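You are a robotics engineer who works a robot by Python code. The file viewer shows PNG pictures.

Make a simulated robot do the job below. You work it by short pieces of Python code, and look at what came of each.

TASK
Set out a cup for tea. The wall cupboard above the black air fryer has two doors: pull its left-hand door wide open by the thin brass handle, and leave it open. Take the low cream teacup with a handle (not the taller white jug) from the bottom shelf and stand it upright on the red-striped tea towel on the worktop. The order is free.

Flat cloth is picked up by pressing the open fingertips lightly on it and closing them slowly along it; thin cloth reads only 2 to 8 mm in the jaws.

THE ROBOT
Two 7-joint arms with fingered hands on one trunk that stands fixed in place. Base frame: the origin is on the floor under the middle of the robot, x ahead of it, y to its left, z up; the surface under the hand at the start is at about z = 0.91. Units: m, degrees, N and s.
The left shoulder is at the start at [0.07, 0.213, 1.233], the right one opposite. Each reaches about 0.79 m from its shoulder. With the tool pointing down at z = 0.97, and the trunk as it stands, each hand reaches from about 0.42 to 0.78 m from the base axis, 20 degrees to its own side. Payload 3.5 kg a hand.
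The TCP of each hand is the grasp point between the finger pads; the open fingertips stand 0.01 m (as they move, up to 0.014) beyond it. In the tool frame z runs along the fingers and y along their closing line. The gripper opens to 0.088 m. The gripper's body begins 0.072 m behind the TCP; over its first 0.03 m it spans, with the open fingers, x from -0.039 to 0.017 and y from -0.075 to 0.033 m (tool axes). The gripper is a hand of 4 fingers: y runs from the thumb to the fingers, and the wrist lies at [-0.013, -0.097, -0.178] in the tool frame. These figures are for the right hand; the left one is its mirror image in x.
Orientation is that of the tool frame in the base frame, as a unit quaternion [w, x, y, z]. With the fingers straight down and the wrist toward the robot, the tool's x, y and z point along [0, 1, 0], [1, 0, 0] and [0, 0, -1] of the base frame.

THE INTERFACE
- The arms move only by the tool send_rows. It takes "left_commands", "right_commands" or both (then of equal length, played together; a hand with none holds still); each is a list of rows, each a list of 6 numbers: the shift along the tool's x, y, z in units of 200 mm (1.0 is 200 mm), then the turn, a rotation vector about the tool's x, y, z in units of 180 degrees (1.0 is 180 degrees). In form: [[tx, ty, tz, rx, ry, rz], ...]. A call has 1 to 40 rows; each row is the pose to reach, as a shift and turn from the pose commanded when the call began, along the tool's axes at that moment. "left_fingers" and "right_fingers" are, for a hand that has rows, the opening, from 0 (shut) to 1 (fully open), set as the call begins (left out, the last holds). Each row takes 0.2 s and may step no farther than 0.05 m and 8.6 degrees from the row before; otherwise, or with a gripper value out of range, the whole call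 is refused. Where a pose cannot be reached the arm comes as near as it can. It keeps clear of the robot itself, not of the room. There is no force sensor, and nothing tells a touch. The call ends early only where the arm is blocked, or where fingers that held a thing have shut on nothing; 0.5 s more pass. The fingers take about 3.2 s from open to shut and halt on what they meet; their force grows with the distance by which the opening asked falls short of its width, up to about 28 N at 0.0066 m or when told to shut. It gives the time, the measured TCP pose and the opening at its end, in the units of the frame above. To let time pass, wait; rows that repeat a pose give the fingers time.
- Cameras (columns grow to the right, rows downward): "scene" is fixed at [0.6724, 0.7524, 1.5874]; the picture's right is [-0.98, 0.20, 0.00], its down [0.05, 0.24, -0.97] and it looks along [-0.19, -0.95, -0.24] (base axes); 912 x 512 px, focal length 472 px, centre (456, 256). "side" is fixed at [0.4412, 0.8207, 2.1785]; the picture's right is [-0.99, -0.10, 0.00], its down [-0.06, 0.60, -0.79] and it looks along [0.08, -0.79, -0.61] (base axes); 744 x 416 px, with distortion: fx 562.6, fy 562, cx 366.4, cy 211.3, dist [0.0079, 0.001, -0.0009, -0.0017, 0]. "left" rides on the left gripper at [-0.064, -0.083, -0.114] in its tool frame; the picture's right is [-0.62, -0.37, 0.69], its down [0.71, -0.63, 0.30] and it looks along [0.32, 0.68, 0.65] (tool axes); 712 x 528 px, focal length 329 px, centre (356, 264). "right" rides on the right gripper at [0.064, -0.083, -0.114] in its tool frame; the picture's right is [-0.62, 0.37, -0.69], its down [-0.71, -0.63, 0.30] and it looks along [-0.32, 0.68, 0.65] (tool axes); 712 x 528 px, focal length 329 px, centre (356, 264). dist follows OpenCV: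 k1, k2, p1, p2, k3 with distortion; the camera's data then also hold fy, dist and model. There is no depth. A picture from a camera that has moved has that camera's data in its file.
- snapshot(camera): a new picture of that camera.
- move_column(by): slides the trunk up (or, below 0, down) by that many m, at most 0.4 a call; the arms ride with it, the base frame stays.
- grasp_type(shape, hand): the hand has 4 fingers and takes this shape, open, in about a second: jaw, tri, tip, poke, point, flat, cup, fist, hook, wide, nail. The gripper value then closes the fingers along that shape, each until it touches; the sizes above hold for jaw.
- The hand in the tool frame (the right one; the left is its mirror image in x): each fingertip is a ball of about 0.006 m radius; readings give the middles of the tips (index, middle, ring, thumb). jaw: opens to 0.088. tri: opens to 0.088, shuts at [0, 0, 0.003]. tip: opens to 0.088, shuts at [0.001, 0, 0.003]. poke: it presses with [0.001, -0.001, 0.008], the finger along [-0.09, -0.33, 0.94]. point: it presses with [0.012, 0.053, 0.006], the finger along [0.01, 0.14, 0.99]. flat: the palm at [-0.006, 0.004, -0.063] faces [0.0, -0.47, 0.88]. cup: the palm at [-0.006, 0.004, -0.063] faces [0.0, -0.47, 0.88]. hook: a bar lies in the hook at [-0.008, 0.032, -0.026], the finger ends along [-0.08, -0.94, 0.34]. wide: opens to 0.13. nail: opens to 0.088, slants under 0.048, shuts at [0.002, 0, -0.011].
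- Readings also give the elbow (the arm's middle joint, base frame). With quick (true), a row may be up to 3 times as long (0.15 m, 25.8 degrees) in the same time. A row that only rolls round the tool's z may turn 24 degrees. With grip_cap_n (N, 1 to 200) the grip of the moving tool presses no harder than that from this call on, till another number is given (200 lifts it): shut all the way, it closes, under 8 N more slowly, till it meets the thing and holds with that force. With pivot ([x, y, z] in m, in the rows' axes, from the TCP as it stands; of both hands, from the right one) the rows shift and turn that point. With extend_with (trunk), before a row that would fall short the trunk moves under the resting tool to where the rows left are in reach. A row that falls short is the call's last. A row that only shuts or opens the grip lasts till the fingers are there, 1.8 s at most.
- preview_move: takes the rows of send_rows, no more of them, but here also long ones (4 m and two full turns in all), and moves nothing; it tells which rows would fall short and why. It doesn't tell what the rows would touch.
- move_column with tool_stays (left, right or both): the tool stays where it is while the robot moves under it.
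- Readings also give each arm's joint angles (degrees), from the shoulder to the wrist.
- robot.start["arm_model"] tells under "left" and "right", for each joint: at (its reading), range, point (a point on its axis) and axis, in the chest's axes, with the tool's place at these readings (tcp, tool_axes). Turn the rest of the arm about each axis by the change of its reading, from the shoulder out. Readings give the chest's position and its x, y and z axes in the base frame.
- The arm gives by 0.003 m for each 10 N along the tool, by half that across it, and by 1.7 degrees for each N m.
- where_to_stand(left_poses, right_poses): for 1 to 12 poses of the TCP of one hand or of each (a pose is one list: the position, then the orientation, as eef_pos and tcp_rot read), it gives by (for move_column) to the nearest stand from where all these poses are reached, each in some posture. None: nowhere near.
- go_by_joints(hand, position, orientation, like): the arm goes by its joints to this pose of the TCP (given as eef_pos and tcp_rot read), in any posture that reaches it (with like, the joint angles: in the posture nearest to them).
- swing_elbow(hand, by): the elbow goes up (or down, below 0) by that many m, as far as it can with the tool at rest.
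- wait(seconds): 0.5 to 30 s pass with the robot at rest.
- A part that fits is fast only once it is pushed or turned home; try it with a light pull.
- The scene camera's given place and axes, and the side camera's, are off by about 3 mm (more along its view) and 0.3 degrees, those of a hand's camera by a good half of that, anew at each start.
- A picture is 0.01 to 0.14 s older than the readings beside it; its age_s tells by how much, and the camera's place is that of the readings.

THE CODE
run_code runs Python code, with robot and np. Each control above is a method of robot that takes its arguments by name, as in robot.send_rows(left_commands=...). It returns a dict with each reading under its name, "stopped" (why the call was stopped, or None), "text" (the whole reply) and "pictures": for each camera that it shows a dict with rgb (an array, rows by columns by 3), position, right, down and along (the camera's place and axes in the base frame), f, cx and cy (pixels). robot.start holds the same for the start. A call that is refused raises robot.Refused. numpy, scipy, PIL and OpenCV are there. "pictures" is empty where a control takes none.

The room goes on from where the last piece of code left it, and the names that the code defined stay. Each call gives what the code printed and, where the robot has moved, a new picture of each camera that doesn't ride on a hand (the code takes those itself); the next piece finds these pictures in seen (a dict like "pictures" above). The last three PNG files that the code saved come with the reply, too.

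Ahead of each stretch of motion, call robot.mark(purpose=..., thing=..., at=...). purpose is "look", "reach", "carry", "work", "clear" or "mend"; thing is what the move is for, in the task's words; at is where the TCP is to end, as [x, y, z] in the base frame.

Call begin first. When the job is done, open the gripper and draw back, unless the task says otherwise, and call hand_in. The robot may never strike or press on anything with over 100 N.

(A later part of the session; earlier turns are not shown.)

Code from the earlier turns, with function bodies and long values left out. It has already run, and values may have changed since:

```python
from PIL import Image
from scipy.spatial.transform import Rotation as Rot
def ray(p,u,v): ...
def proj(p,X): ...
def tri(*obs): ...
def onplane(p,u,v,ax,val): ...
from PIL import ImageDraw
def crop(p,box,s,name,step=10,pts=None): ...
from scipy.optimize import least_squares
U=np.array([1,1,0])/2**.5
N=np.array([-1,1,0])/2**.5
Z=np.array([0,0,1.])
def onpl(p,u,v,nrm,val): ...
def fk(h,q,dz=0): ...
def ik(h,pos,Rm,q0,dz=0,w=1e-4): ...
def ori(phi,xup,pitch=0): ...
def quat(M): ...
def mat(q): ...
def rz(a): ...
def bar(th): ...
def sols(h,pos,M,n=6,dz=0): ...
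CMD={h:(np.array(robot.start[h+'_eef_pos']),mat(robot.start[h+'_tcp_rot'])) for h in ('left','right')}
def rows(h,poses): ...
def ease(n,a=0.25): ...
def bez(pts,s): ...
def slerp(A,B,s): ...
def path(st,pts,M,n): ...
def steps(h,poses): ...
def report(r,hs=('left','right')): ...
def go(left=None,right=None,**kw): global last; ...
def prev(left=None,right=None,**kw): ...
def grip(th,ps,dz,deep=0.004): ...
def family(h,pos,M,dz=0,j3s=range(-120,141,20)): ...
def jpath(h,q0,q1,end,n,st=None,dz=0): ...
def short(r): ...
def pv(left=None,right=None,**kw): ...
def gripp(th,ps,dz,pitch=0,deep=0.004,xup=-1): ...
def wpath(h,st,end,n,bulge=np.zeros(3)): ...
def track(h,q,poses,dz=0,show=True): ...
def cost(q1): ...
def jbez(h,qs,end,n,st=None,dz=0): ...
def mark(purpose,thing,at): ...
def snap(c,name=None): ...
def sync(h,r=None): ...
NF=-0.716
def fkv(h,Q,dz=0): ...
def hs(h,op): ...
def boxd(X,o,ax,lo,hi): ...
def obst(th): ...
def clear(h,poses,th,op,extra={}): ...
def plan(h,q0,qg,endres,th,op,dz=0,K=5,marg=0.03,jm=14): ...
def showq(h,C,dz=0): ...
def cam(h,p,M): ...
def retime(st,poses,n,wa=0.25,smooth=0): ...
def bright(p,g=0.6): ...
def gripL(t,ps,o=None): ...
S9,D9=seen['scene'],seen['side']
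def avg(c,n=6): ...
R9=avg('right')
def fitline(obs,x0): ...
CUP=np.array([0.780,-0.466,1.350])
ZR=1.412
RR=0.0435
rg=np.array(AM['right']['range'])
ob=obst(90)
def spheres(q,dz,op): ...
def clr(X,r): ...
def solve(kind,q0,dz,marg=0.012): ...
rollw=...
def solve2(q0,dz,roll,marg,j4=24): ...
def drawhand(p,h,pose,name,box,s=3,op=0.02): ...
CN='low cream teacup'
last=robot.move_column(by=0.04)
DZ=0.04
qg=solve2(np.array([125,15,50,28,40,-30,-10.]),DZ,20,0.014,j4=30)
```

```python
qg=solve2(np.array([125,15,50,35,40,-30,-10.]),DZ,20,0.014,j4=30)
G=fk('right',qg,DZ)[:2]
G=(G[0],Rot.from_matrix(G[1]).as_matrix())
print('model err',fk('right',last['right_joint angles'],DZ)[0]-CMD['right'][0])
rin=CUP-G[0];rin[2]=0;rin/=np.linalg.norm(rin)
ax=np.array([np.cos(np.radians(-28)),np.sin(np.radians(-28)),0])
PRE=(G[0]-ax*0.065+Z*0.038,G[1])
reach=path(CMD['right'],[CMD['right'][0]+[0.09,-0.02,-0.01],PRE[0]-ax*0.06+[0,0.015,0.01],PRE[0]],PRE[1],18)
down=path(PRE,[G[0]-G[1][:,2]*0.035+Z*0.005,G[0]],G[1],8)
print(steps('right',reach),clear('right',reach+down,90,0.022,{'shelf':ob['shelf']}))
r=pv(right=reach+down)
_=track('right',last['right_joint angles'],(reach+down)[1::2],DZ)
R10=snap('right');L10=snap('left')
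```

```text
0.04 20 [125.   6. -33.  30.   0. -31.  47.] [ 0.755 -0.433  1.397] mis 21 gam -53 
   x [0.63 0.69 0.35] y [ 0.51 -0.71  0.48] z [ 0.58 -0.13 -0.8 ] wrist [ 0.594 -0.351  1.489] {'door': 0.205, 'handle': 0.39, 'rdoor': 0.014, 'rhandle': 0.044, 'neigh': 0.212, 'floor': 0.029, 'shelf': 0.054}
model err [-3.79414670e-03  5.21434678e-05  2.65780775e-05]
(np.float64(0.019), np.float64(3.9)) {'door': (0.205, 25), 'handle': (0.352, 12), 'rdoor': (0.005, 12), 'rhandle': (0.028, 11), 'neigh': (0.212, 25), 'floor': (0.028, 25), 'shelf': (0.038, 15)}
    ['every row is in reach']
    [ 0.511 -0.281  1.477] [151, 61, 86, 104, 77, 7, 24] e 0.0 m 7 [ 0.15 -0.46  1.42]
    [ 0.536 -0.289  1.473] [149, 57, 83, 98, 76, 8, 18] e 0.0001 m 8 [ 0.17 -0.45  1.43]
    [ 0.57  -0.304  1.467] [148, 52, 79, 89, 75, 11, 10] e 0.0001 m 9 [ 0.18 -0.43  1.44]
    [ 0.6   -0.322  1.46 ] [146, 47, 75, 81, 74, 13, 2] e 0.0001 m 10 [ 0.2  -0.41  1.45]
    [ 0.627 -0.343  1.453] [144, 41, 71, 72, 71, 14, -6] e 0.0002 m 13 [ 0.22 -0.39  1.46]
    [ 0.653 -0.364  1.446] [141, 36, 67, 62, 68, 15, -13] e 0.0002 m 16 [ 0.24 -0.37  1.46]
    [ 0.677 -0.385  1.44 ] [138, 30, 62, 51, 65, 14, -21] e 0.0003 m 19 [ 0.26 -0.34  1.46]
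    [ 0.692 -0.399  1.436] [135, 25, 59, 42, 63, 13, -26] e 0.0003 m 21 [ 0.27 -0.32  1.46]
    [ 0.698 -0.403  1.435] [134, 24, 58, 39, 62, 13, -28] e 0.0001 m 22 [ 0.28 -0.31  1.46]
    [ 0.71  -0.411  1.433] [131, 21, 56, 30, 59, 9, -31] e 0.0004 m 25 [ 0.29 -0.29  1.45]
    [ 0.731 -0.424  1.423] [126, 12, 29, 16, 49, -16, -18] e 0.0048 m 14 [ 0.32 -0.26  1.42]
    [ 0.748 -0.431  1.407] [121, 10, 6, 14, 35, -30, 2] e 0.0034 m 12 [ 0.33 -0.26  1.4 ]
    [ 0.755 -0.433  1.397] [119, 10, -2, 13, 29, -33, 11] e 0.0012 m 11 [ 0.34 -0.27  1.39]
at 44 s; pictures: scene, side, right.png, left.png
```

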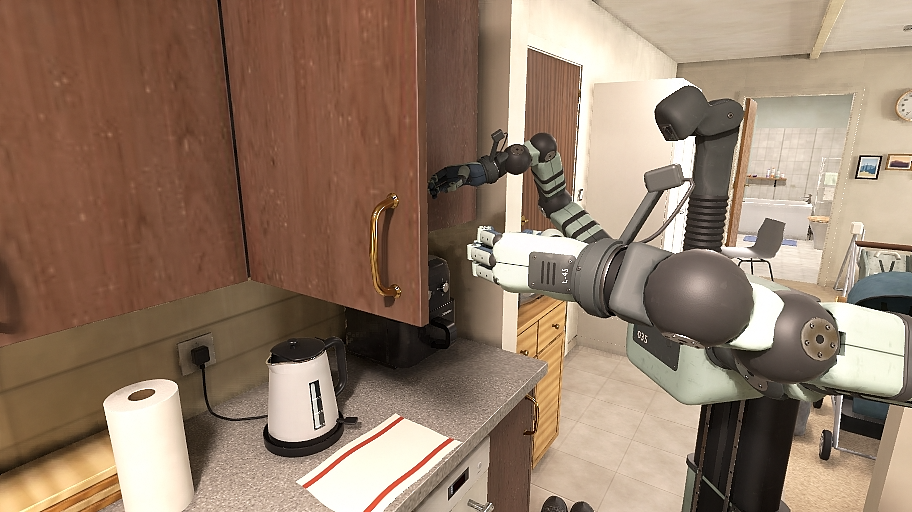

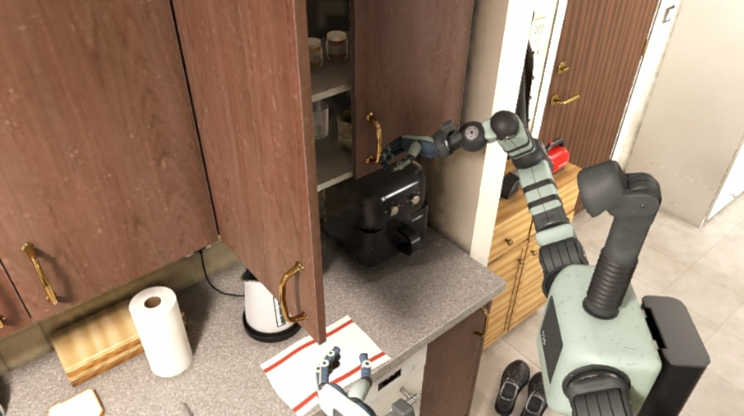

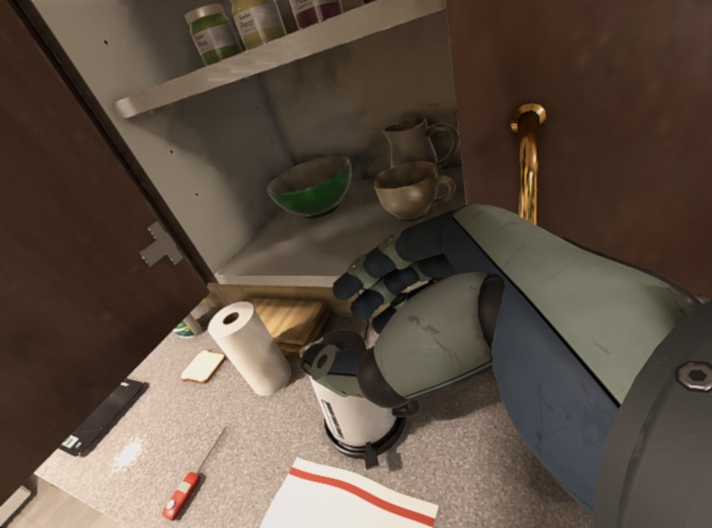

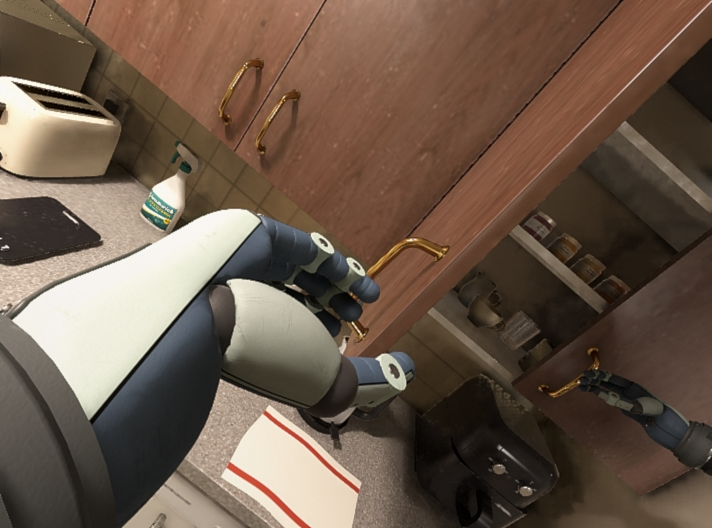

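```python
ax=np.array([np.cos(np.radians(-40)),np.sin(np.radians(-40)),0])
PRE=(G[0]-ax*0.06+Z*0.038,G[1])
reach=path(CMD['right'],[CMD['right'][0]+[0.09,-0.005,-0.01],PRE[0]-ax*0.06+[0.012,0.02,0.01],PRE[0]],PRE[1],16)
down=path(PRE,[G[0]-G[1][:,2]*0.035+Z*0.005,G[0]],G[1],8)
cl=clear('right',reach+down,90,0.022,{'shelf':ob['shelf']});print(steps('right',reach),cl)
r=pv(right=reach+down)
if 'every row' in r['text'] and min(v[0] for v in cl.values())>0.012:
    mark('reach',CN,PRE[0])
    r=go(right=reach,right_fingers=0.4);print(r['right_fingertips'])
    R11=avg('right');L11=avg('left')
    Image.fromarray(bright(R11)['rgb']).save('right.png');crop(bright(L11),(420,220,620,420),5,'a.png',step=20)
```

```text
(np.float64(0.022), np.float64(4.4)) {'door': (0.205, 23), 'handle': (0.334, 9), 'rdoor': (0.01, 20), 'rhandle': (0.039, 20), 'neigh': (0.212, 23), 'floor': (0.028, 23), 'shelf': (0.038, 13)}
    ['every row is in reach']
at 44 s; pictures: scene, side
```

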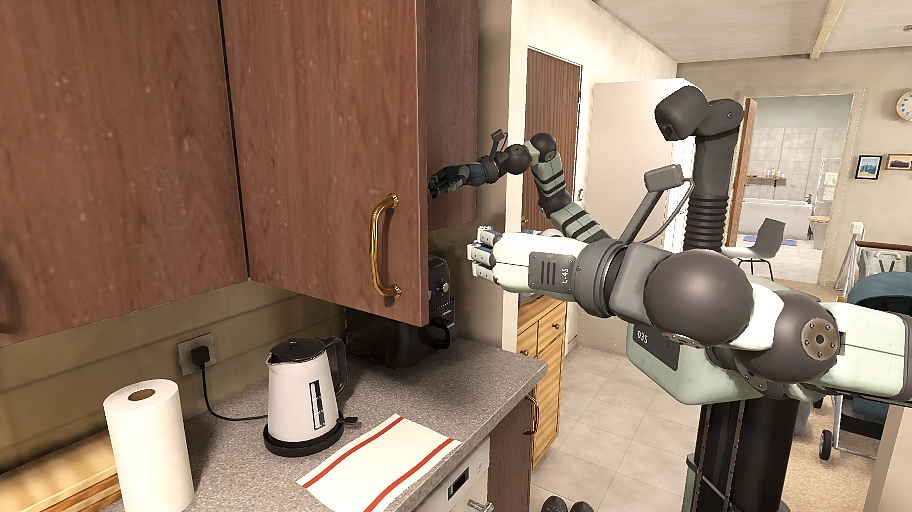

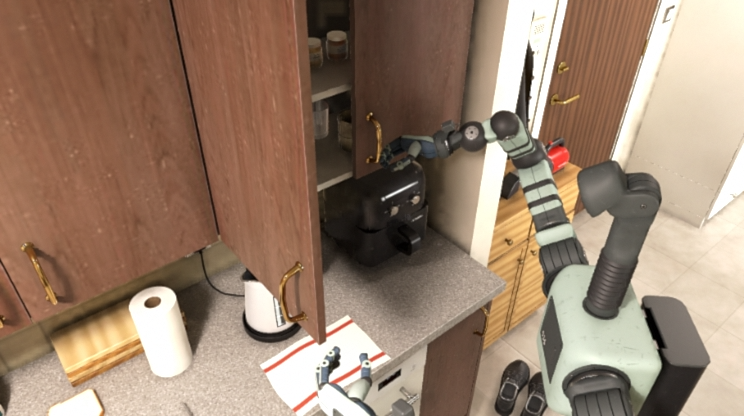

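```python
cl=clear('right',reach,90,0.022,{'shelf':ob['shelf']});print(cl)
if min(v[0] for v in cl.values())>0.012:
    mark('reach',CN,PRE[0])
    r=go(right=reach,right_fingers=0.4);print(r['right_fingertips'])
    R11=avg('right');L11=avg('left')
    Image.fromarray(bright(R11)['rgb']).save('right.png');crop(bright(L11),(420,220,620,420),5,'a.png',step=20)
```

```text
{'door': (0.21, 15), 'handle': (0.334, 9), 'rdoor': (0.023, 15), 'rhandle': (0.046, 6), 'neigh': (0.228, 15), 'floor': (0.066, 15), 'shelf': (0.038, 13)}
stopped None clock 47.8 chest [0.0037, 0.0007, 1.2739]
left [0.5202, 0.2821, 1.4876] err [-0.0006  0.0009  0.0032] [-0.2 -0.1 -0.1] w 0.029 q [154.1, 65.4, 38.0, 80.7, -12.8, -50.7, 32.4] elbow [0.1497, 0.4742, 1.3871]
right [0.7092, -0.3955, 1.435] err [ 0.0001 -0.0007  0.    ] [0.1 0.  0. ] w 0.0349 q [134.1, 20.3, 52.3, 35.6, 60.4, 7.6, -25.3] elbow [0.2853, -0.292, 1.4575]
[[0.0054, 0.0234, 0.0033], [-0.0096, 0.0241, 0.0031], [-0.0227, 0.0241, -0.0001], [-0.0012, -0.0246, 0.0012]]
at 48 s; pictures: scene, side, right.png, a.png
```

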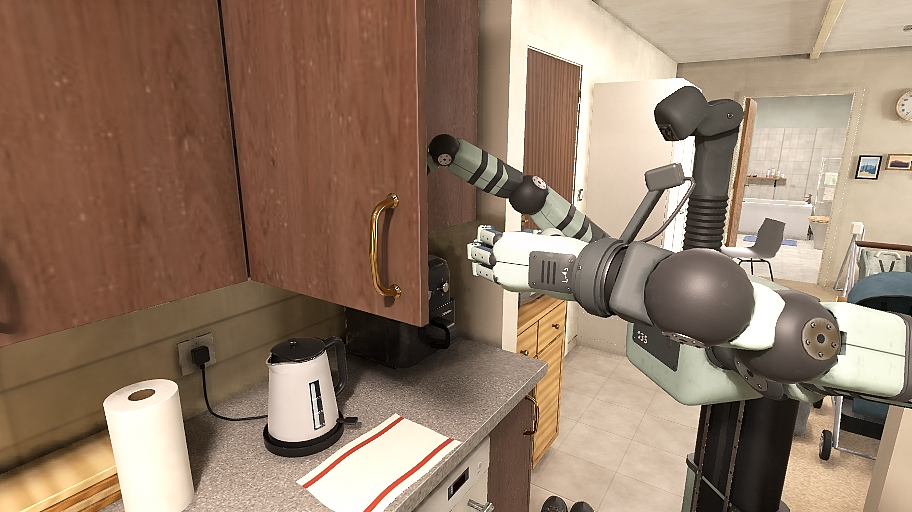

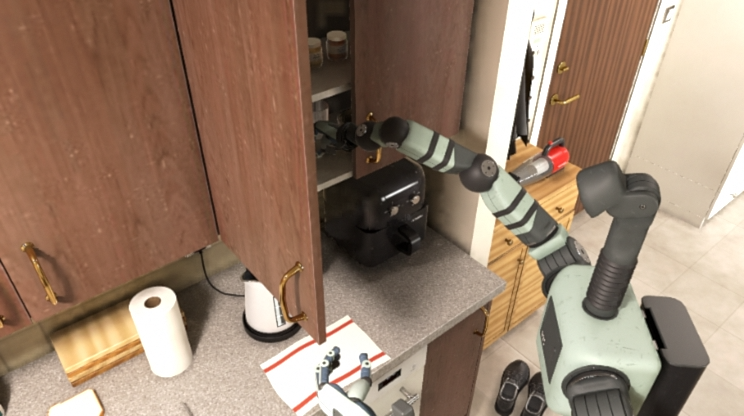

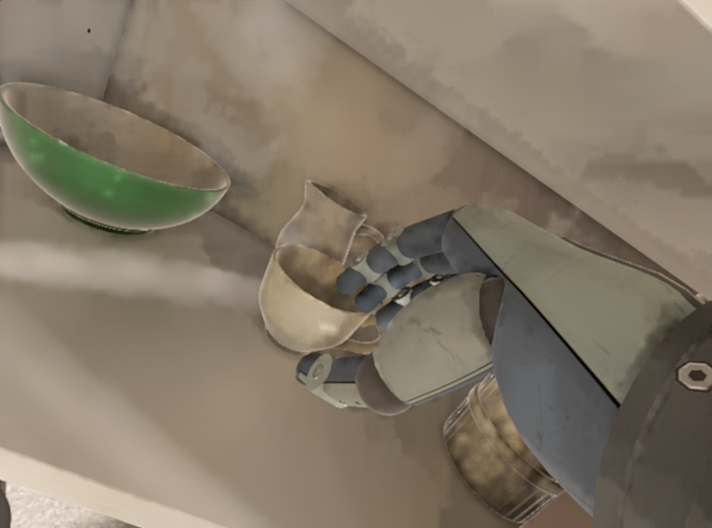

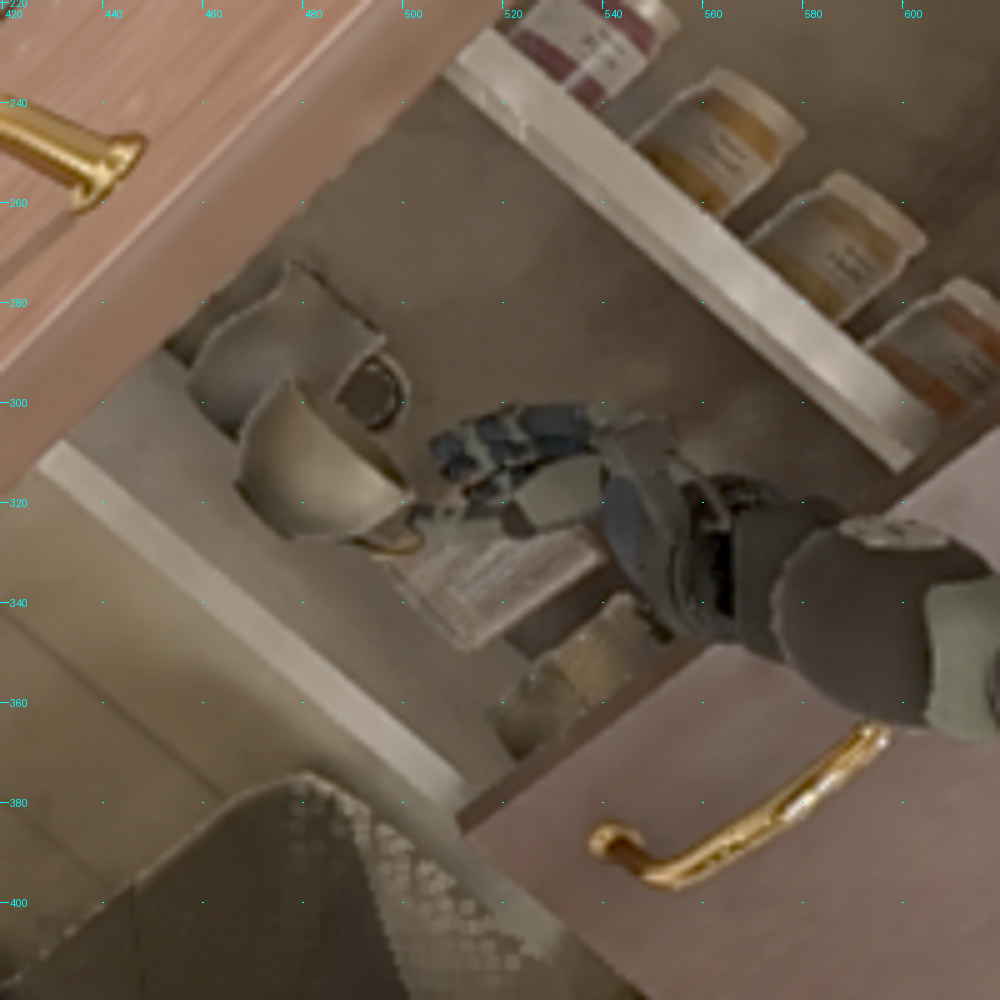

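```python
def circ(c,r,z,n=36): return [np.array([c[0]+r*np.cos(a),c[1]+r*np.sin(a),z]) for a in np.linspace(0,2*np.pi,n,endpoint=False)]
tips=[np.array(last['right_eef_pos'])+mat(last['right_tcp_rot'])@t for t in last['right_fingertips']]
crop(bright(R11),(245,230,395,390),7,'a.png',pts=circ(CUP,RR,ZR)+circ(CUP,0.02,1.35,16)+tips)
crop(bright(R10),(360,145,470,230),8,'b.png',pts=circ(CUP,RR,ZR)+circ(CUP,0.02,1.35,16))
```

```text
at 48 s; pictures: a.png, b.png
```

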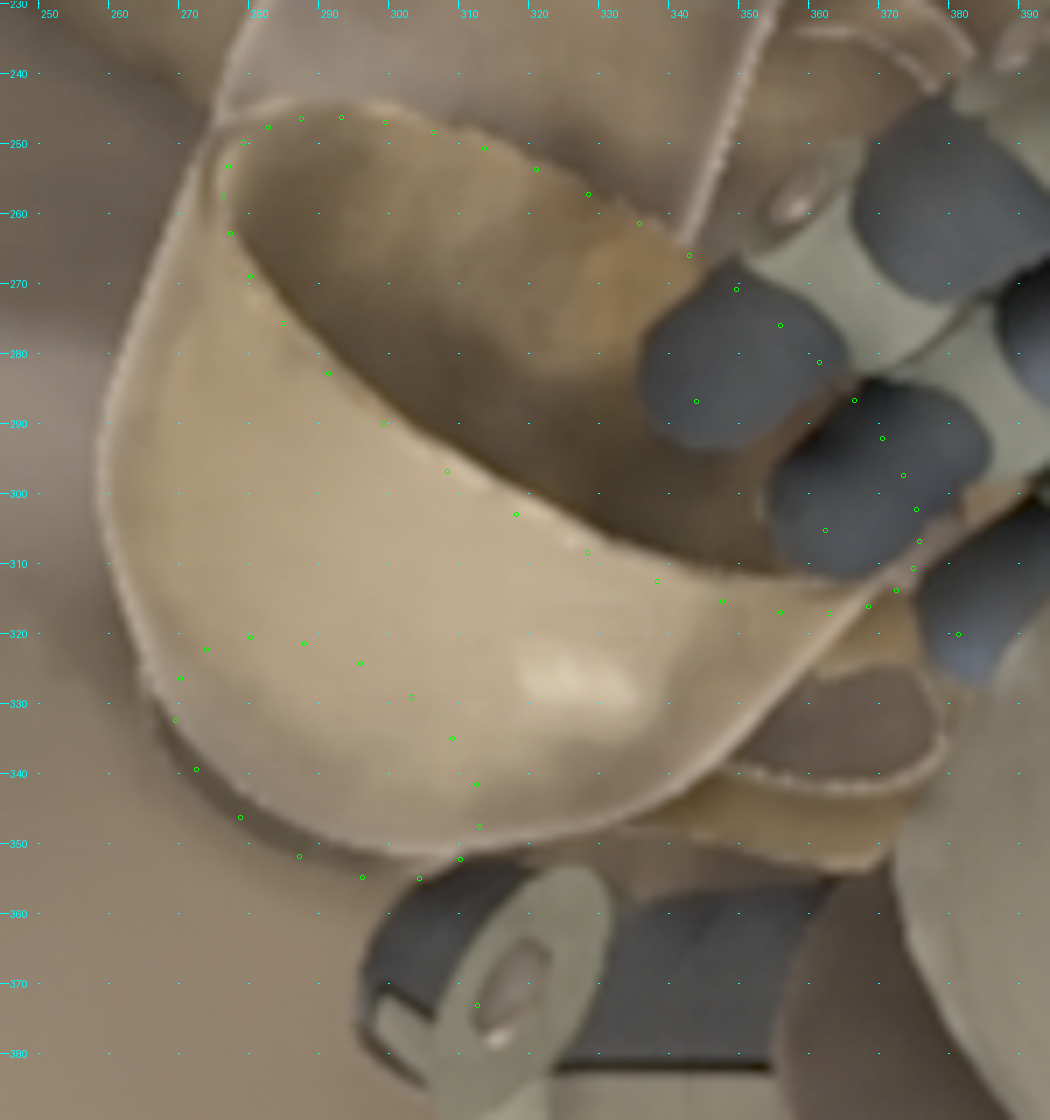

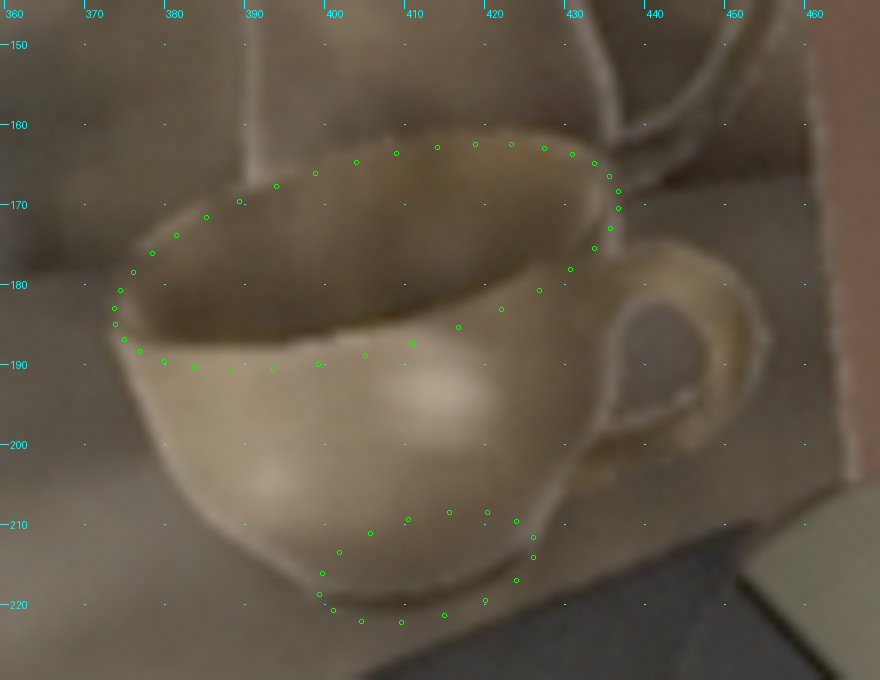

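```python
PROF=np.array([[0.042,0.063],[0.0405,0.05],[0.0385,0.036],[0.0345,0.02],[0.027,0.009],[0.019,0.002]])
PF=np.vstack([np.linspace(a,b,10) for a,b in zip(PROF,PROF[1:])])
def cupclear(pose,tips,c=None):
    c=CUP if c is None else c
    X=pose[0]+np.array(tips)@pose[1].T-c;rz_=np.stack([np.hypot(X[:,0],X[:,1]),X[:,2]],1)
    return (np.linalg.norm(rz_[:,None]-PF,axis=2).min(1)-0.0075).round(4)
down=path(CMD['right'],[G[0]-rin*0.012+Z*0.030+U*0.002,G[0]],G[1],10)
for x in down: print(x[0].round(3),cupclear(x,last['right_fingertips']))
cl=clear('right',down,90,0.022,{'shelf':ob['shelf']});print(cl)
lift=[(G[0]+Z*0.008-rin*0.002,G[1]),(G[0]+Z*0.018-rin*0.015,G[1])]
r=pv(right=down+lift)
if 'every row' in r['text'] and min(v[0] for v in cl.values())>0.011 and min(cupclear(x,last['right_fingertips']).min() for x in down)>0.003:
    mark('reach',CN,G[0])
    r=go(right=down);print(r['right_fingertips'])
    R12=avg('right');L12=avg('left')
    Image.fromarray(bright(R12)['rgb']).save('right.png');crop(bright(L12),(420,220,620,420),5,'a.png',step=20)
```

```text
[ 0.711 -0.396  1.435] [0.0395 0.036  0.038  0.0696]
[ 0.717 -0.4    1.433] [0.0333 0.0295 0.0312 0.0622]
[ 0.726 -0.407  1.43 ] [0.0247 0.0202 0.0213 0.0515]
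[ 0.734 -0.413  1.426] [0.0172 0.0123 0.0123 0.0417]
[ 0.741 -0.418  1.421] [0.0115 0.007  0.0049 0.0334]
[ 0.746 -0.423  1.416] [0.0083 0.006  0.0008 0.0269]
[ 0.751 -0.427  1.41 ] [0.0082 0.0089 0.0025 0.0216]
[ 0.753 -0.431  1.403] [0.0107 0.0124 0.0051 0.0181]
[ 0.755 -0.433  1.399] [0.0125 0.014  0.0059 0.0164]
[ 0.755 -0.433  1.397] [0.013  0.0144 0.0061 0.016 ]
{'door': (0.204, 6), 'handle': (0.35, 0), 'rdoor': (0.014, 9), 'rhandle': (0.044, 9), 'neigh': (0.211, 7), 'floor': (0.028, 9), 'shelf': (0.038, 2)}
    ['every row is in reach']
at 48 s; pictures: scene, side
```

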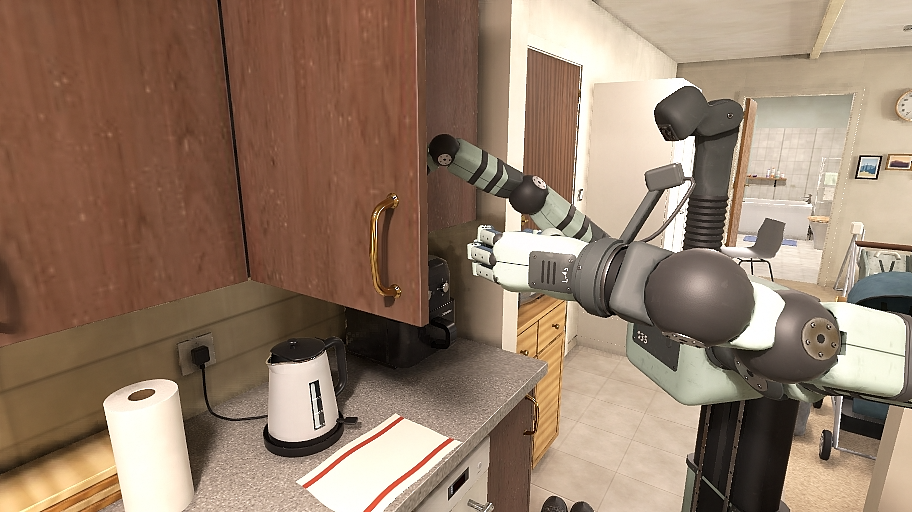

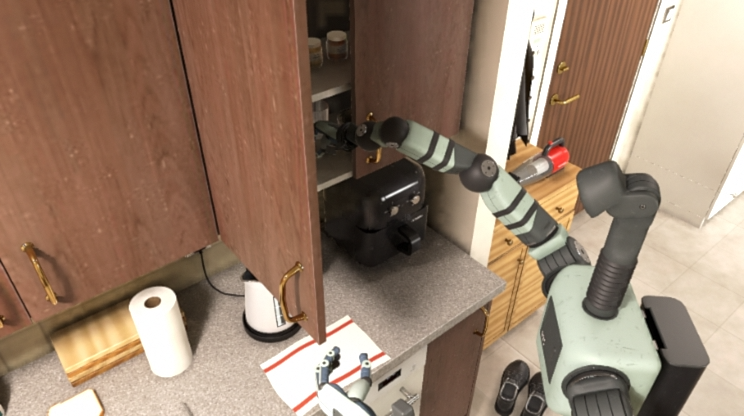

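```python
tips5=np.array(last['right_fingertips']);tips5[:,1]+=np.sign(tips5[:,1])*0.0044
G2=(G[0]+np.cross(Z,rin)*0.002,G[1])
down=path(CMD['right'],[G2[0]-rin*0.02+Z*0.034+U*0.001,G2[0]-rin*0.004+Z*0.022,G2[0]],G[1],11)
print(np.min([cupclear(x,tips5) for x in down],0))
cl=clear('right',down,90,0.028,{'shelf':ob['shelf']});print(cl)
r=pv(right=down+lift)
if 'every row' in r['text'] and min(v[0] for v in cl.values())>0.011 and min(cupclear(x,tips5).min() for x in down)>0.003:
    mark('reach',CN,G2[0])
    r=go(right=down,right_fingers=0.5);print(r['right_fingertips'])
    R12=avg('right');L12=avg('left')
    Image.fromarray(bright(R12)['rgb']).save('right.png');crop(bright(L12),(420,220,620,420),5,'a.png',step=20)
    crop(bright(R12),(200,190,440,420),4,'b.png',step=20,pts=circ(CUP,RR,ZR)+circ(CUP,0.02,1.35,16))
```

```text
[0.0148 0.0137 0.0083 0.0201]
{'door': (0.202, 5), 'handle': (0.35, 0), 'rdoor': (0.016, 10), 'rhandle': (0.045, 10), 'neigh': (0.21, 7), 'floor': (0.026, 10), 'shelf': (0.037, 2)}
    ['every row is in reach']
stopped None clock 51.1 chest [0.004, 0.0008, 1.2734]
left [0.5202, 0.2822, 1.4877] err [-0.0006  0.001   0.0033] [-0.2 -0.1 -0.1] w 0.029 q [154.3, 65.4, 38.0, 80.7, -12.7, -50.7, 32.4] elbow [0.1497, 0.4742, 1.3871]
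right [0.7557, -0.4317, 1.3999] err [-0.001   0.0004  0.0029] [-0.1  0.  -0.3] w 0.0432 q [124.5, 10.0, -2.4, 23.3, 28.1, -28.4, 13.2] elbow [0.3282, -0.2649, 1.4143]
[[0.0047, 0.0275, 0.0031], [-0.0091, 0.0283, 0.0035], [-0.023, 0.0291, 0.0005], [0.0002, -0.0282, 0.0018]]
at 51 s; pictures: scene, side, right.png, a.png, b.png
```

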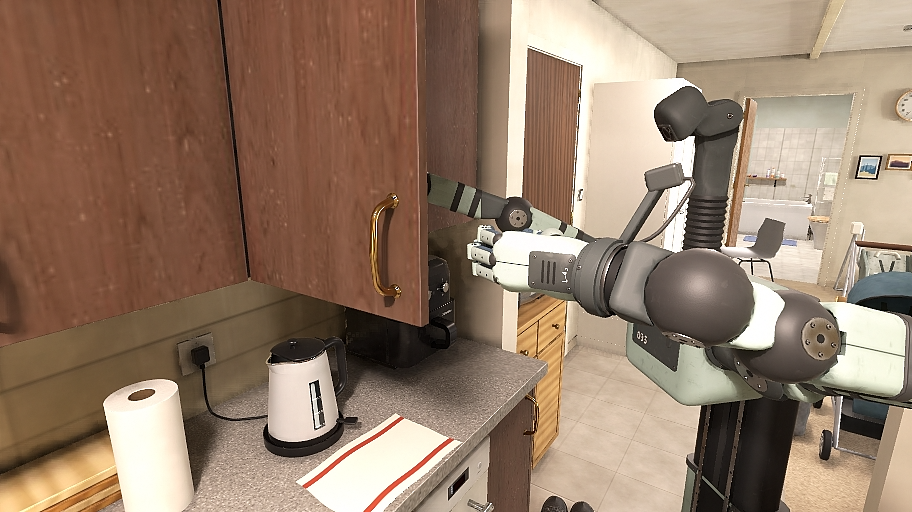

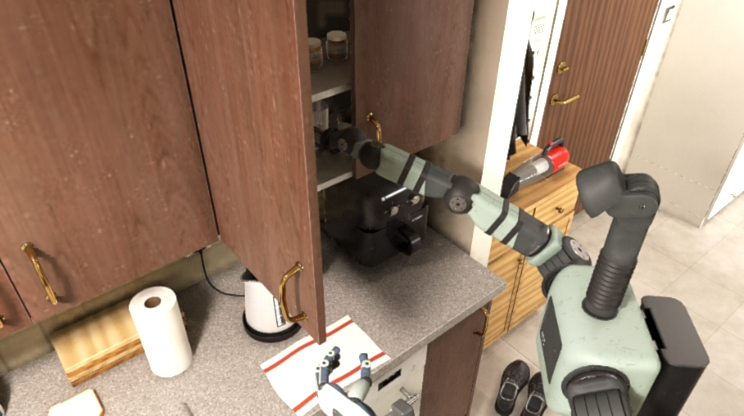

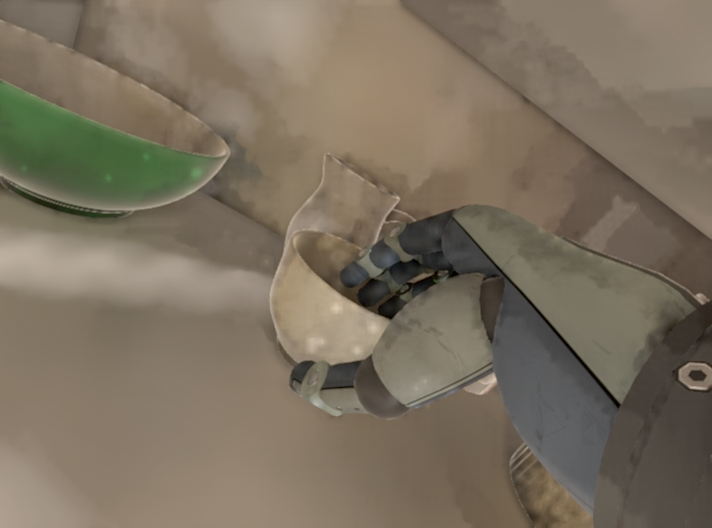

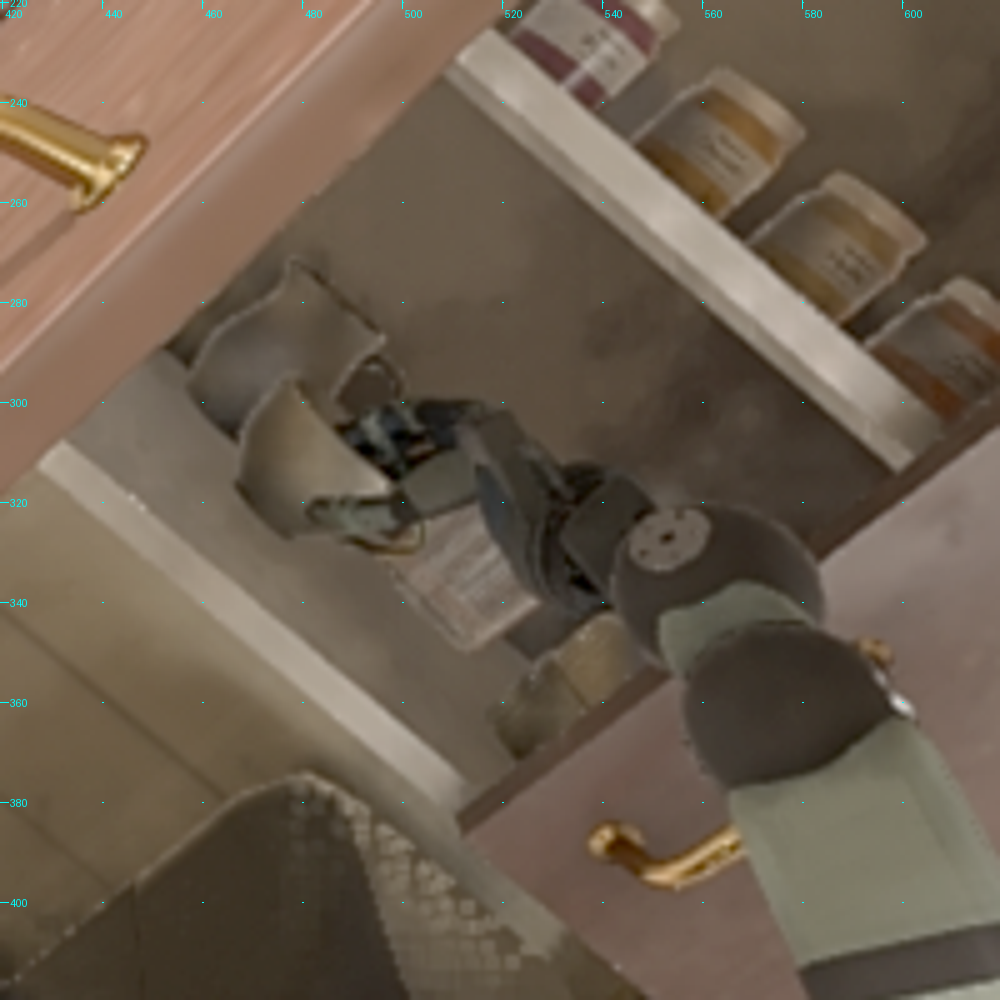

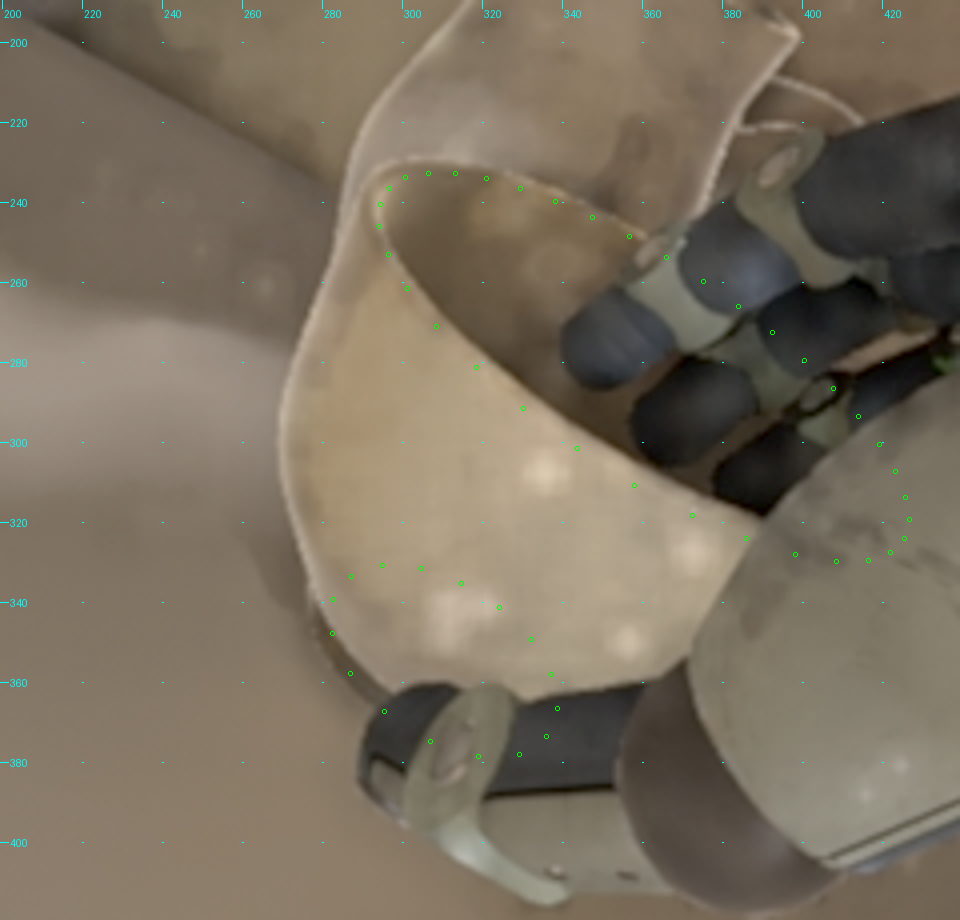

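```python
sync('right')
p0,M0=CMD['right'];G3=p0+np.array([0.0005,-0.0008,-0.0045])
mark('reach',CN,G3)
r=go(right=[(p0+(G3-p0)*s,M0) for s in (0.25,0.6,0.9,1,1,1,1,1,1)],right_fingers=0.0,grip_cap_n=18)
print(r['right_fingertips'])
R13=avg('right');L13=avg('left')
crop(bright(L13),(420,220,620,420),5,'a.png',step=20)
crop(bright(R13),(200,170,460,420),4,'b.png',step=20,pts=circ(CUP,RR,ZR)+circ(CUP,0.02,1.35,16))
```

```text
stopped None clock 53.3 chest [0.0041, 0.0007, 1.2734]
left [0.5203, 0.2821, 1.4877] err [-0.0005  0.0009  0.0033] [-0.2 -0.1 -0.1] w 0.029 q [154.3, 65.4, 38.0, 80.7, -12.7, -50.7, 32.4] elbow [0.1497, 0.4742, 1.3871]
right [0.7557, -0.4326, 1.3926] err [-0.0005 -0.0001 -0.0028] [0.1 0.  0. ] w 0.0002 q [125.4, 10.4, -1.3, 25.9, 28.6, -26.4, 12.7] elbow [0.3227, -0.2682, 1.4185]
[[0.0063, 0.0035, 0.0033], [-0.0089, 0.0025, 0.0028], [-0.023, 0.016, 0.0006], [-0.0002, -0.0072, 0.0022]]
at 53 s; pictures: scene, side, a.png, b.png
```

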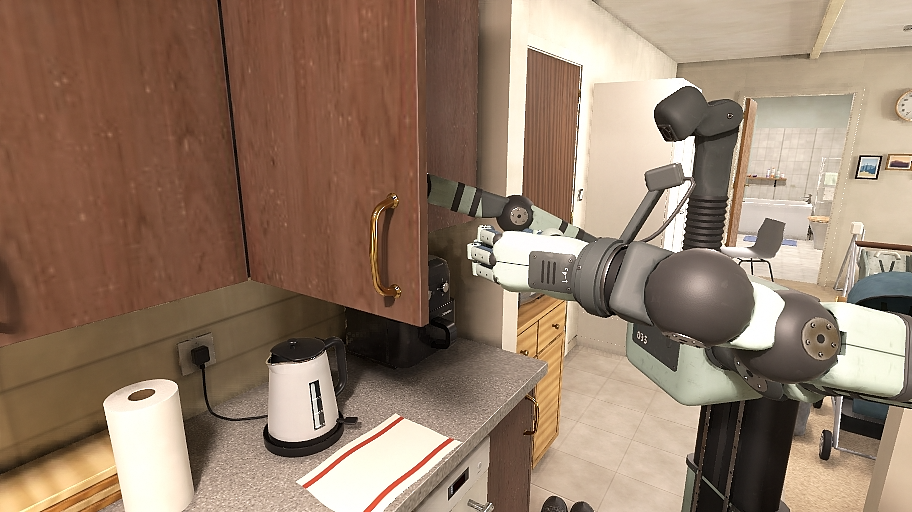

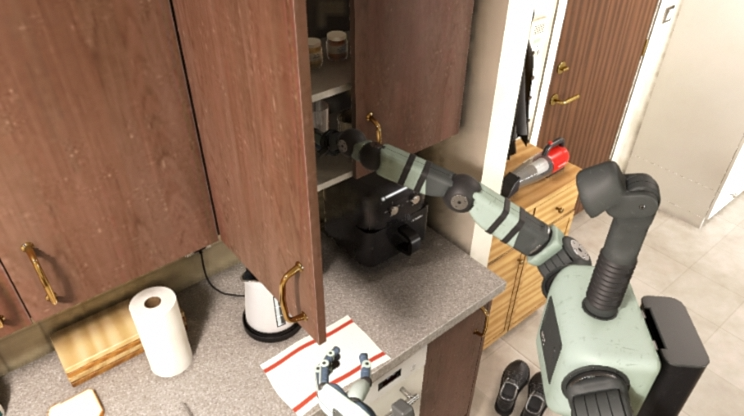

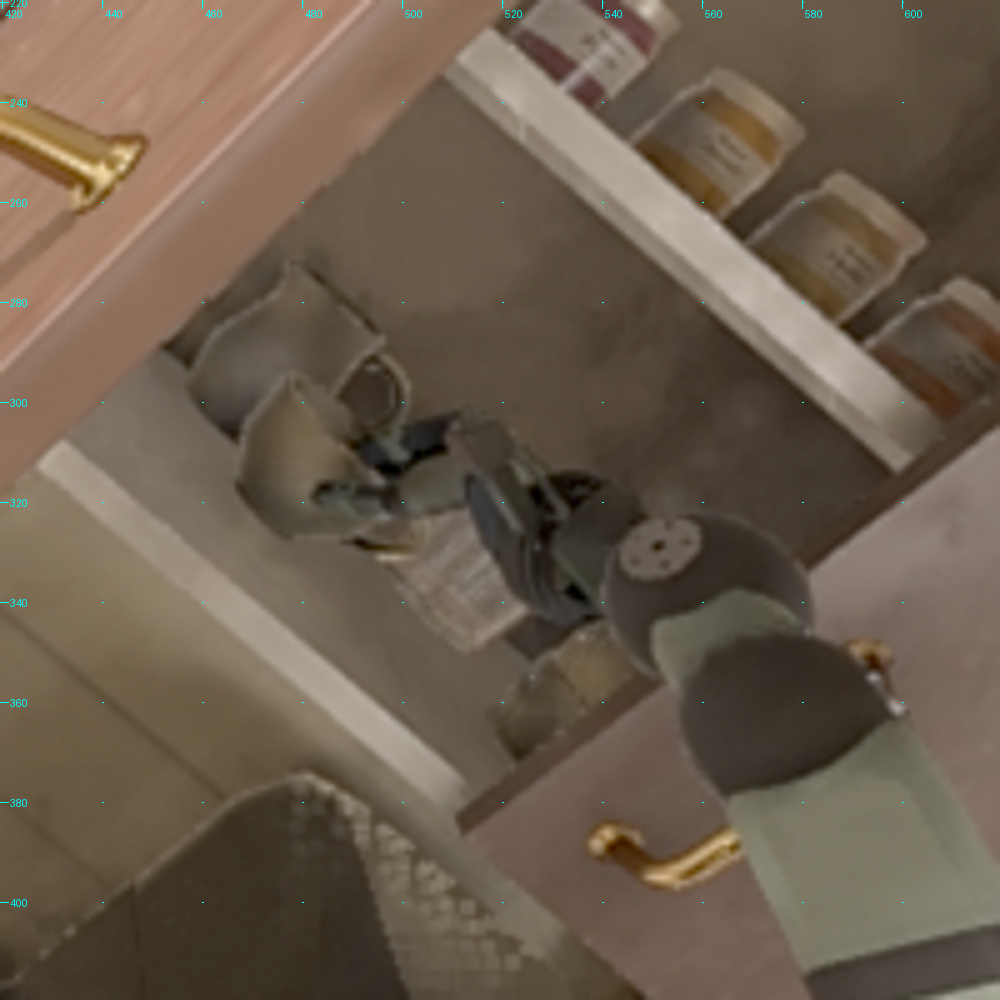

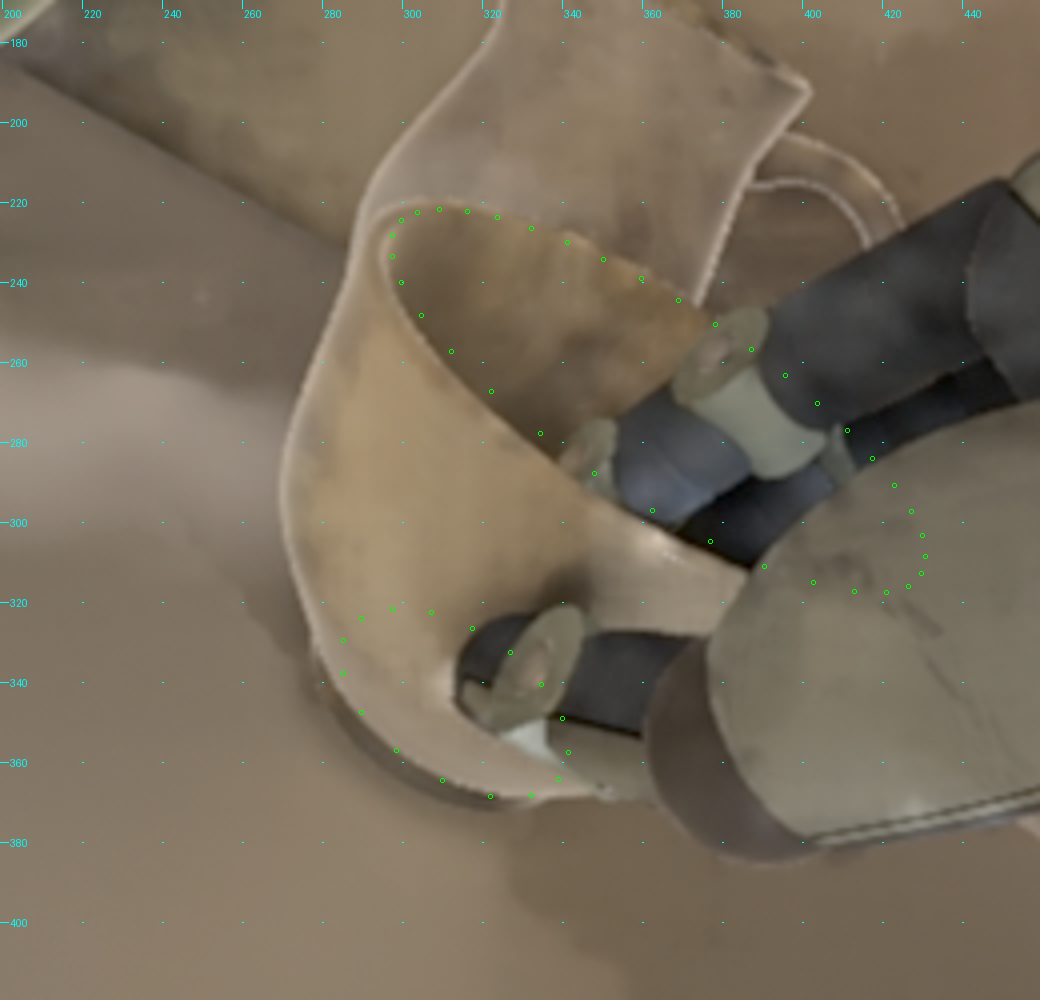

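```python
sync('right')
pg,Mg=CMD['right'];cupT=Mg.T@(CUP-pg);upT=Mg.T@Z
tw=np.array([[0.6113,-0.3133],[0.4734,-0.1694],[0.828,-0.109],[0.6887,0.0391]]);TC=np.r_[tw.mean(0),0.912];print(TC)
lift=path(CMD['right'],[pg+Z*0.022+N*0.006+U*0.001,pg+Z*0.024+N*0.05+U*0.008],Mg,9)
def carry(st,yaw,h=0.035,n=30):
    Me=rz(yaw)@Mg;pe=TC-Me@cupT+Z*h
    pts=[st[0],st[0]+N*0.20+U*0.03,st[0]+N*0.34+U*0.08+Z*0.03,np.r_[pe[:2],1.36],pe]
    return retime(st,[(bez(pts,s),slerp(st[1],Me,np.clip((s-0.15)/0.75,0,1))) for s in np.linspace(0.01,1,100)],n)
def cupcl(poses):
    X=np.array([p+M@cupT+Z*0.035 for p,M in poses])
    return {k:round(float((boxd(X,*b)-0.055).min()),3) for k,b in ob.items()}
for yaw in (20,35):
    cr=carry(lift[-1],yaw);print(steps('right',lift+cr),clear('right',lift+cr,90,0.008,{'shelf':ob['shelf']}),cupcl(cr[7:]))
    r=pv(right=lift+cr)
    _=track('right',last['right_joint angles'],(lift+cr)[2::4],DZ)
print(np.array([[(p+M@cupT)@U,(p+M@cupT)@N,(p+M@cupT)[2]] for p,M in cr[:18]]).round(3))
r=pv(right=lift)
if 'every row' in r['text']:
    mark('carry',CN,TC-rz(30)@Mg@cupT)
    r=go(right=lift);print(r['right_fingertips'])
    R14=avg('right');L14=avg('left')
    def cuppts(r=None):
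        r=r or last;p=np.array(r['right_eef_pos']);M=mat(r['right_tcp_rot'])
        return [p+M@Mg.T@(x-pg) for x in circ(CUP,RR,ZR)+circ(CUP,0.02,1.35,16)]
    crop(bright(L14),(420,220,620,420),5,'a.png',step=20)
    crop(bright(R14),(200,170,460,420),4,'b.png',step=20,pts=cuppts())
```

```text
[ 0.65035 -0.13815  0.912  ]
(np.float64(0.029), np.float64(2.0)) {'door': (0.129, 26), 'handle': (0.153, 25), 'rdoor': (0.016, 0), 'rhandle': (0.045, 0), 'neigh': (0.209, 4), 'floor': (0.032, 0), 'shelf': (0.049, 3)} {'door': 0.11, 'handle': 0.212, 'rdoor': 0.08, 'rhandle': 0.118, 'neigh': 0.185, 'floor': 0.022, 'shelf': 0.104}
    ['every row is in reach']
    [ 0.752 -0.427  1.403] [124, 9, -4, 21, 28, -31, 15] e 0.0005 m 19 [ 0.33 -0.26  1.41]
    [ 0.732 -0.401  1.416] [135, 7, -1, 40, 32, -23, 15] e 0.0006 m 30 [ 0.3  -0.25  1.46]
    [ 0.72  -0.384  1.417] [140, 6, 1, 49, 33, -19, 16] e 0.0002 m 29 [ 0.28 -0.24  1.48]
    [ 0.676 -0.32   1.418] [152, 1, 6, 69, 40, -13, 23] e 0.0003 m 18 [ 0.23 -0.22  1.52]
    [ 0.618 -0.222  1.417] [164, -5, 16, 87, 45, -11, 32] e 0.0002 m 6 [ 0.18 -0.18  1.55]
    [ 0.591 -0.136  1.361] [166, -9, 26, 100, 45, -4, 43] e 0.0002 m 4 [ 0.16 -0.16  1.55]
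    [ 0.602 -0.116  1.25 ] [154, -12, 26, 108, 44, 13, 54] e 0.0002 m 11 [ 0.22 -0.14  1.52]
    [ 0.612 -0.114  1.135] [137, -16, 21, 107, 46, 29, 62] e 0.0002 m 7 [ 0.28 -0.12  1.46]
    [ 0.616 -0.115  1.028] [117, -20, 16, 98, 52, 38, 69] e 0.0003 m 3 [ 0.33 -0.11  1.37]
    [ 0.616 -0.115  0.99 ] [109, -20, 14, 93, 53, 40, 70] e 0.0001 m 3 [ 0.34 -0.1   1.34]
(np.float64(0.03), np.float64(3.3)) {'door': (0.16, 24), 'handle': (0.186, 22), 'rdoor': (0.016, 0), 'rhandle': (0.045, 0), 'neigh': (0.209, 4), 'floor': (0.032, 0), 'shelf': (0.049, 3)} {'door': 0.109, 'handle': 0.212, 'rdoor': 0.081, 'rhandle': 0.119, 'neigh': 0.184, 'floor': 0.023, 'shelf': 0.104}
    ['every row is in reach']
    [ 0.752 -0.427  1.403] [124, 9, -4, 21, 28, -31, 15] e 0.0005 m 19 [ 0.33 -0.26  1.41]
    [ 0.732 -0.401  1.416] [135, 7, -1, 40, 32, -23, 15] e 0.0006 m 30 [ 0.3  -0.25  1.46]
    [ 0.72  -0.384  1.417] [140, 6, 1, 49, 33, -19, 16] e 0.0002 m 29 [ 0.28 -0.24  1.48]
    [ 0.675 -0.319  1.418] [152, 1, 7, 70, 40, -13, 23] e 0.0003 m 18 [ 0.23 -0.22  1.52]
    [ 0.617 -0.221  1.416] [165, -2, 17, 89, 42, -9, 30] e 0.0002 m 5 [ 0.17 -0.19  1.55]
    [ 0.589 -0.142  1.363] [168, -2, 24, 105, 38, 2, 36] e 0.0002 m 2 [ 0.15 -0.19  1.56]
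    [ 0.598 -0.124  1.254] [157, -1, 23, 114, 31, 23, 38] e 0.0003 m 13 [ 0.21 -0.2   1.53]
    [ 0.607 -0.123  1.138] [139, -2, 17, 114, 23, 43, 34] e 0.0003 m 21 [ 0.28 -0.19  1.48]
    [ 0.611 -0.125  1.029] [120, -4, 14, 106, 22, 54, 34] e 0.0002 m 19 [ 0.34 -0.19  1.39]
    [ 0.611 -0.125  0.99 ] [113, -5, 12, 102, 22, 57, 34] e 0.0001 m 18 [ 0.35 -0.18  1.36]
[[ 0.23  -0.829  1.374]
 [ 0.232 -0.821  1.374]
 [ 0.233 -0.809  1.374]
 [ 0.236 -0.792  1.374]
 [ 0.24  -0.77   1.375]
 [ 0.245 -0.743  1.376]
 [ 0.252 -0.715  1.376]
 [ 0.26  -0.687  1.376]
 [ 0.269 -0.66   1.376]
 [ 0.279 -0.634  1.374]
 [ 0.29  -0.609  1.369]
 [ 0.301 -0.586  1.359]
 [ 0.314 -0.569  1.343]
 [ 0.324 -0.557  1.321]
 [ 0.333 -0.552  1.295]
 [ 0.34  -0.549  1.268]
 [ 0.345 -0.549  1.24 ]
 [ 0.349 -0.549  1.211]]
    ['every row is in reach']
stopped None clock 56.1 chest [0.004, 0.0007, 1.2734]
left [0.5203, 0.2821, 1.4876] err [-0.0005  0.0009  0.0032] [-0.2 -0.1 -0.1] w 0.029 q [154.2, 65.4, 38.0, 80.6, -12.7, -50.7, 32.4] elbow [0.1497, 0.4742, 1.3871]
right [0.7268, -0.3924, 1.4162] err [ 0.0008 -0.0008 -0.0004] [0.1 0.  0. ] w 0.0 q [138.9, 8.0, 3.7, 46.0, 34.9, -18.6, 12.8] elbow [0.2838, -0.2542, 1.4757]
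[[0.0053, 0.0032, 0.0033], [-0.0097, 0.0017, 0.0027], [-0.0231, 0.0133, -0.0004], [-0.0002, -0.0072, 0.0022]]
at 56 s; pictures: scene, side, a.png, b.png
```

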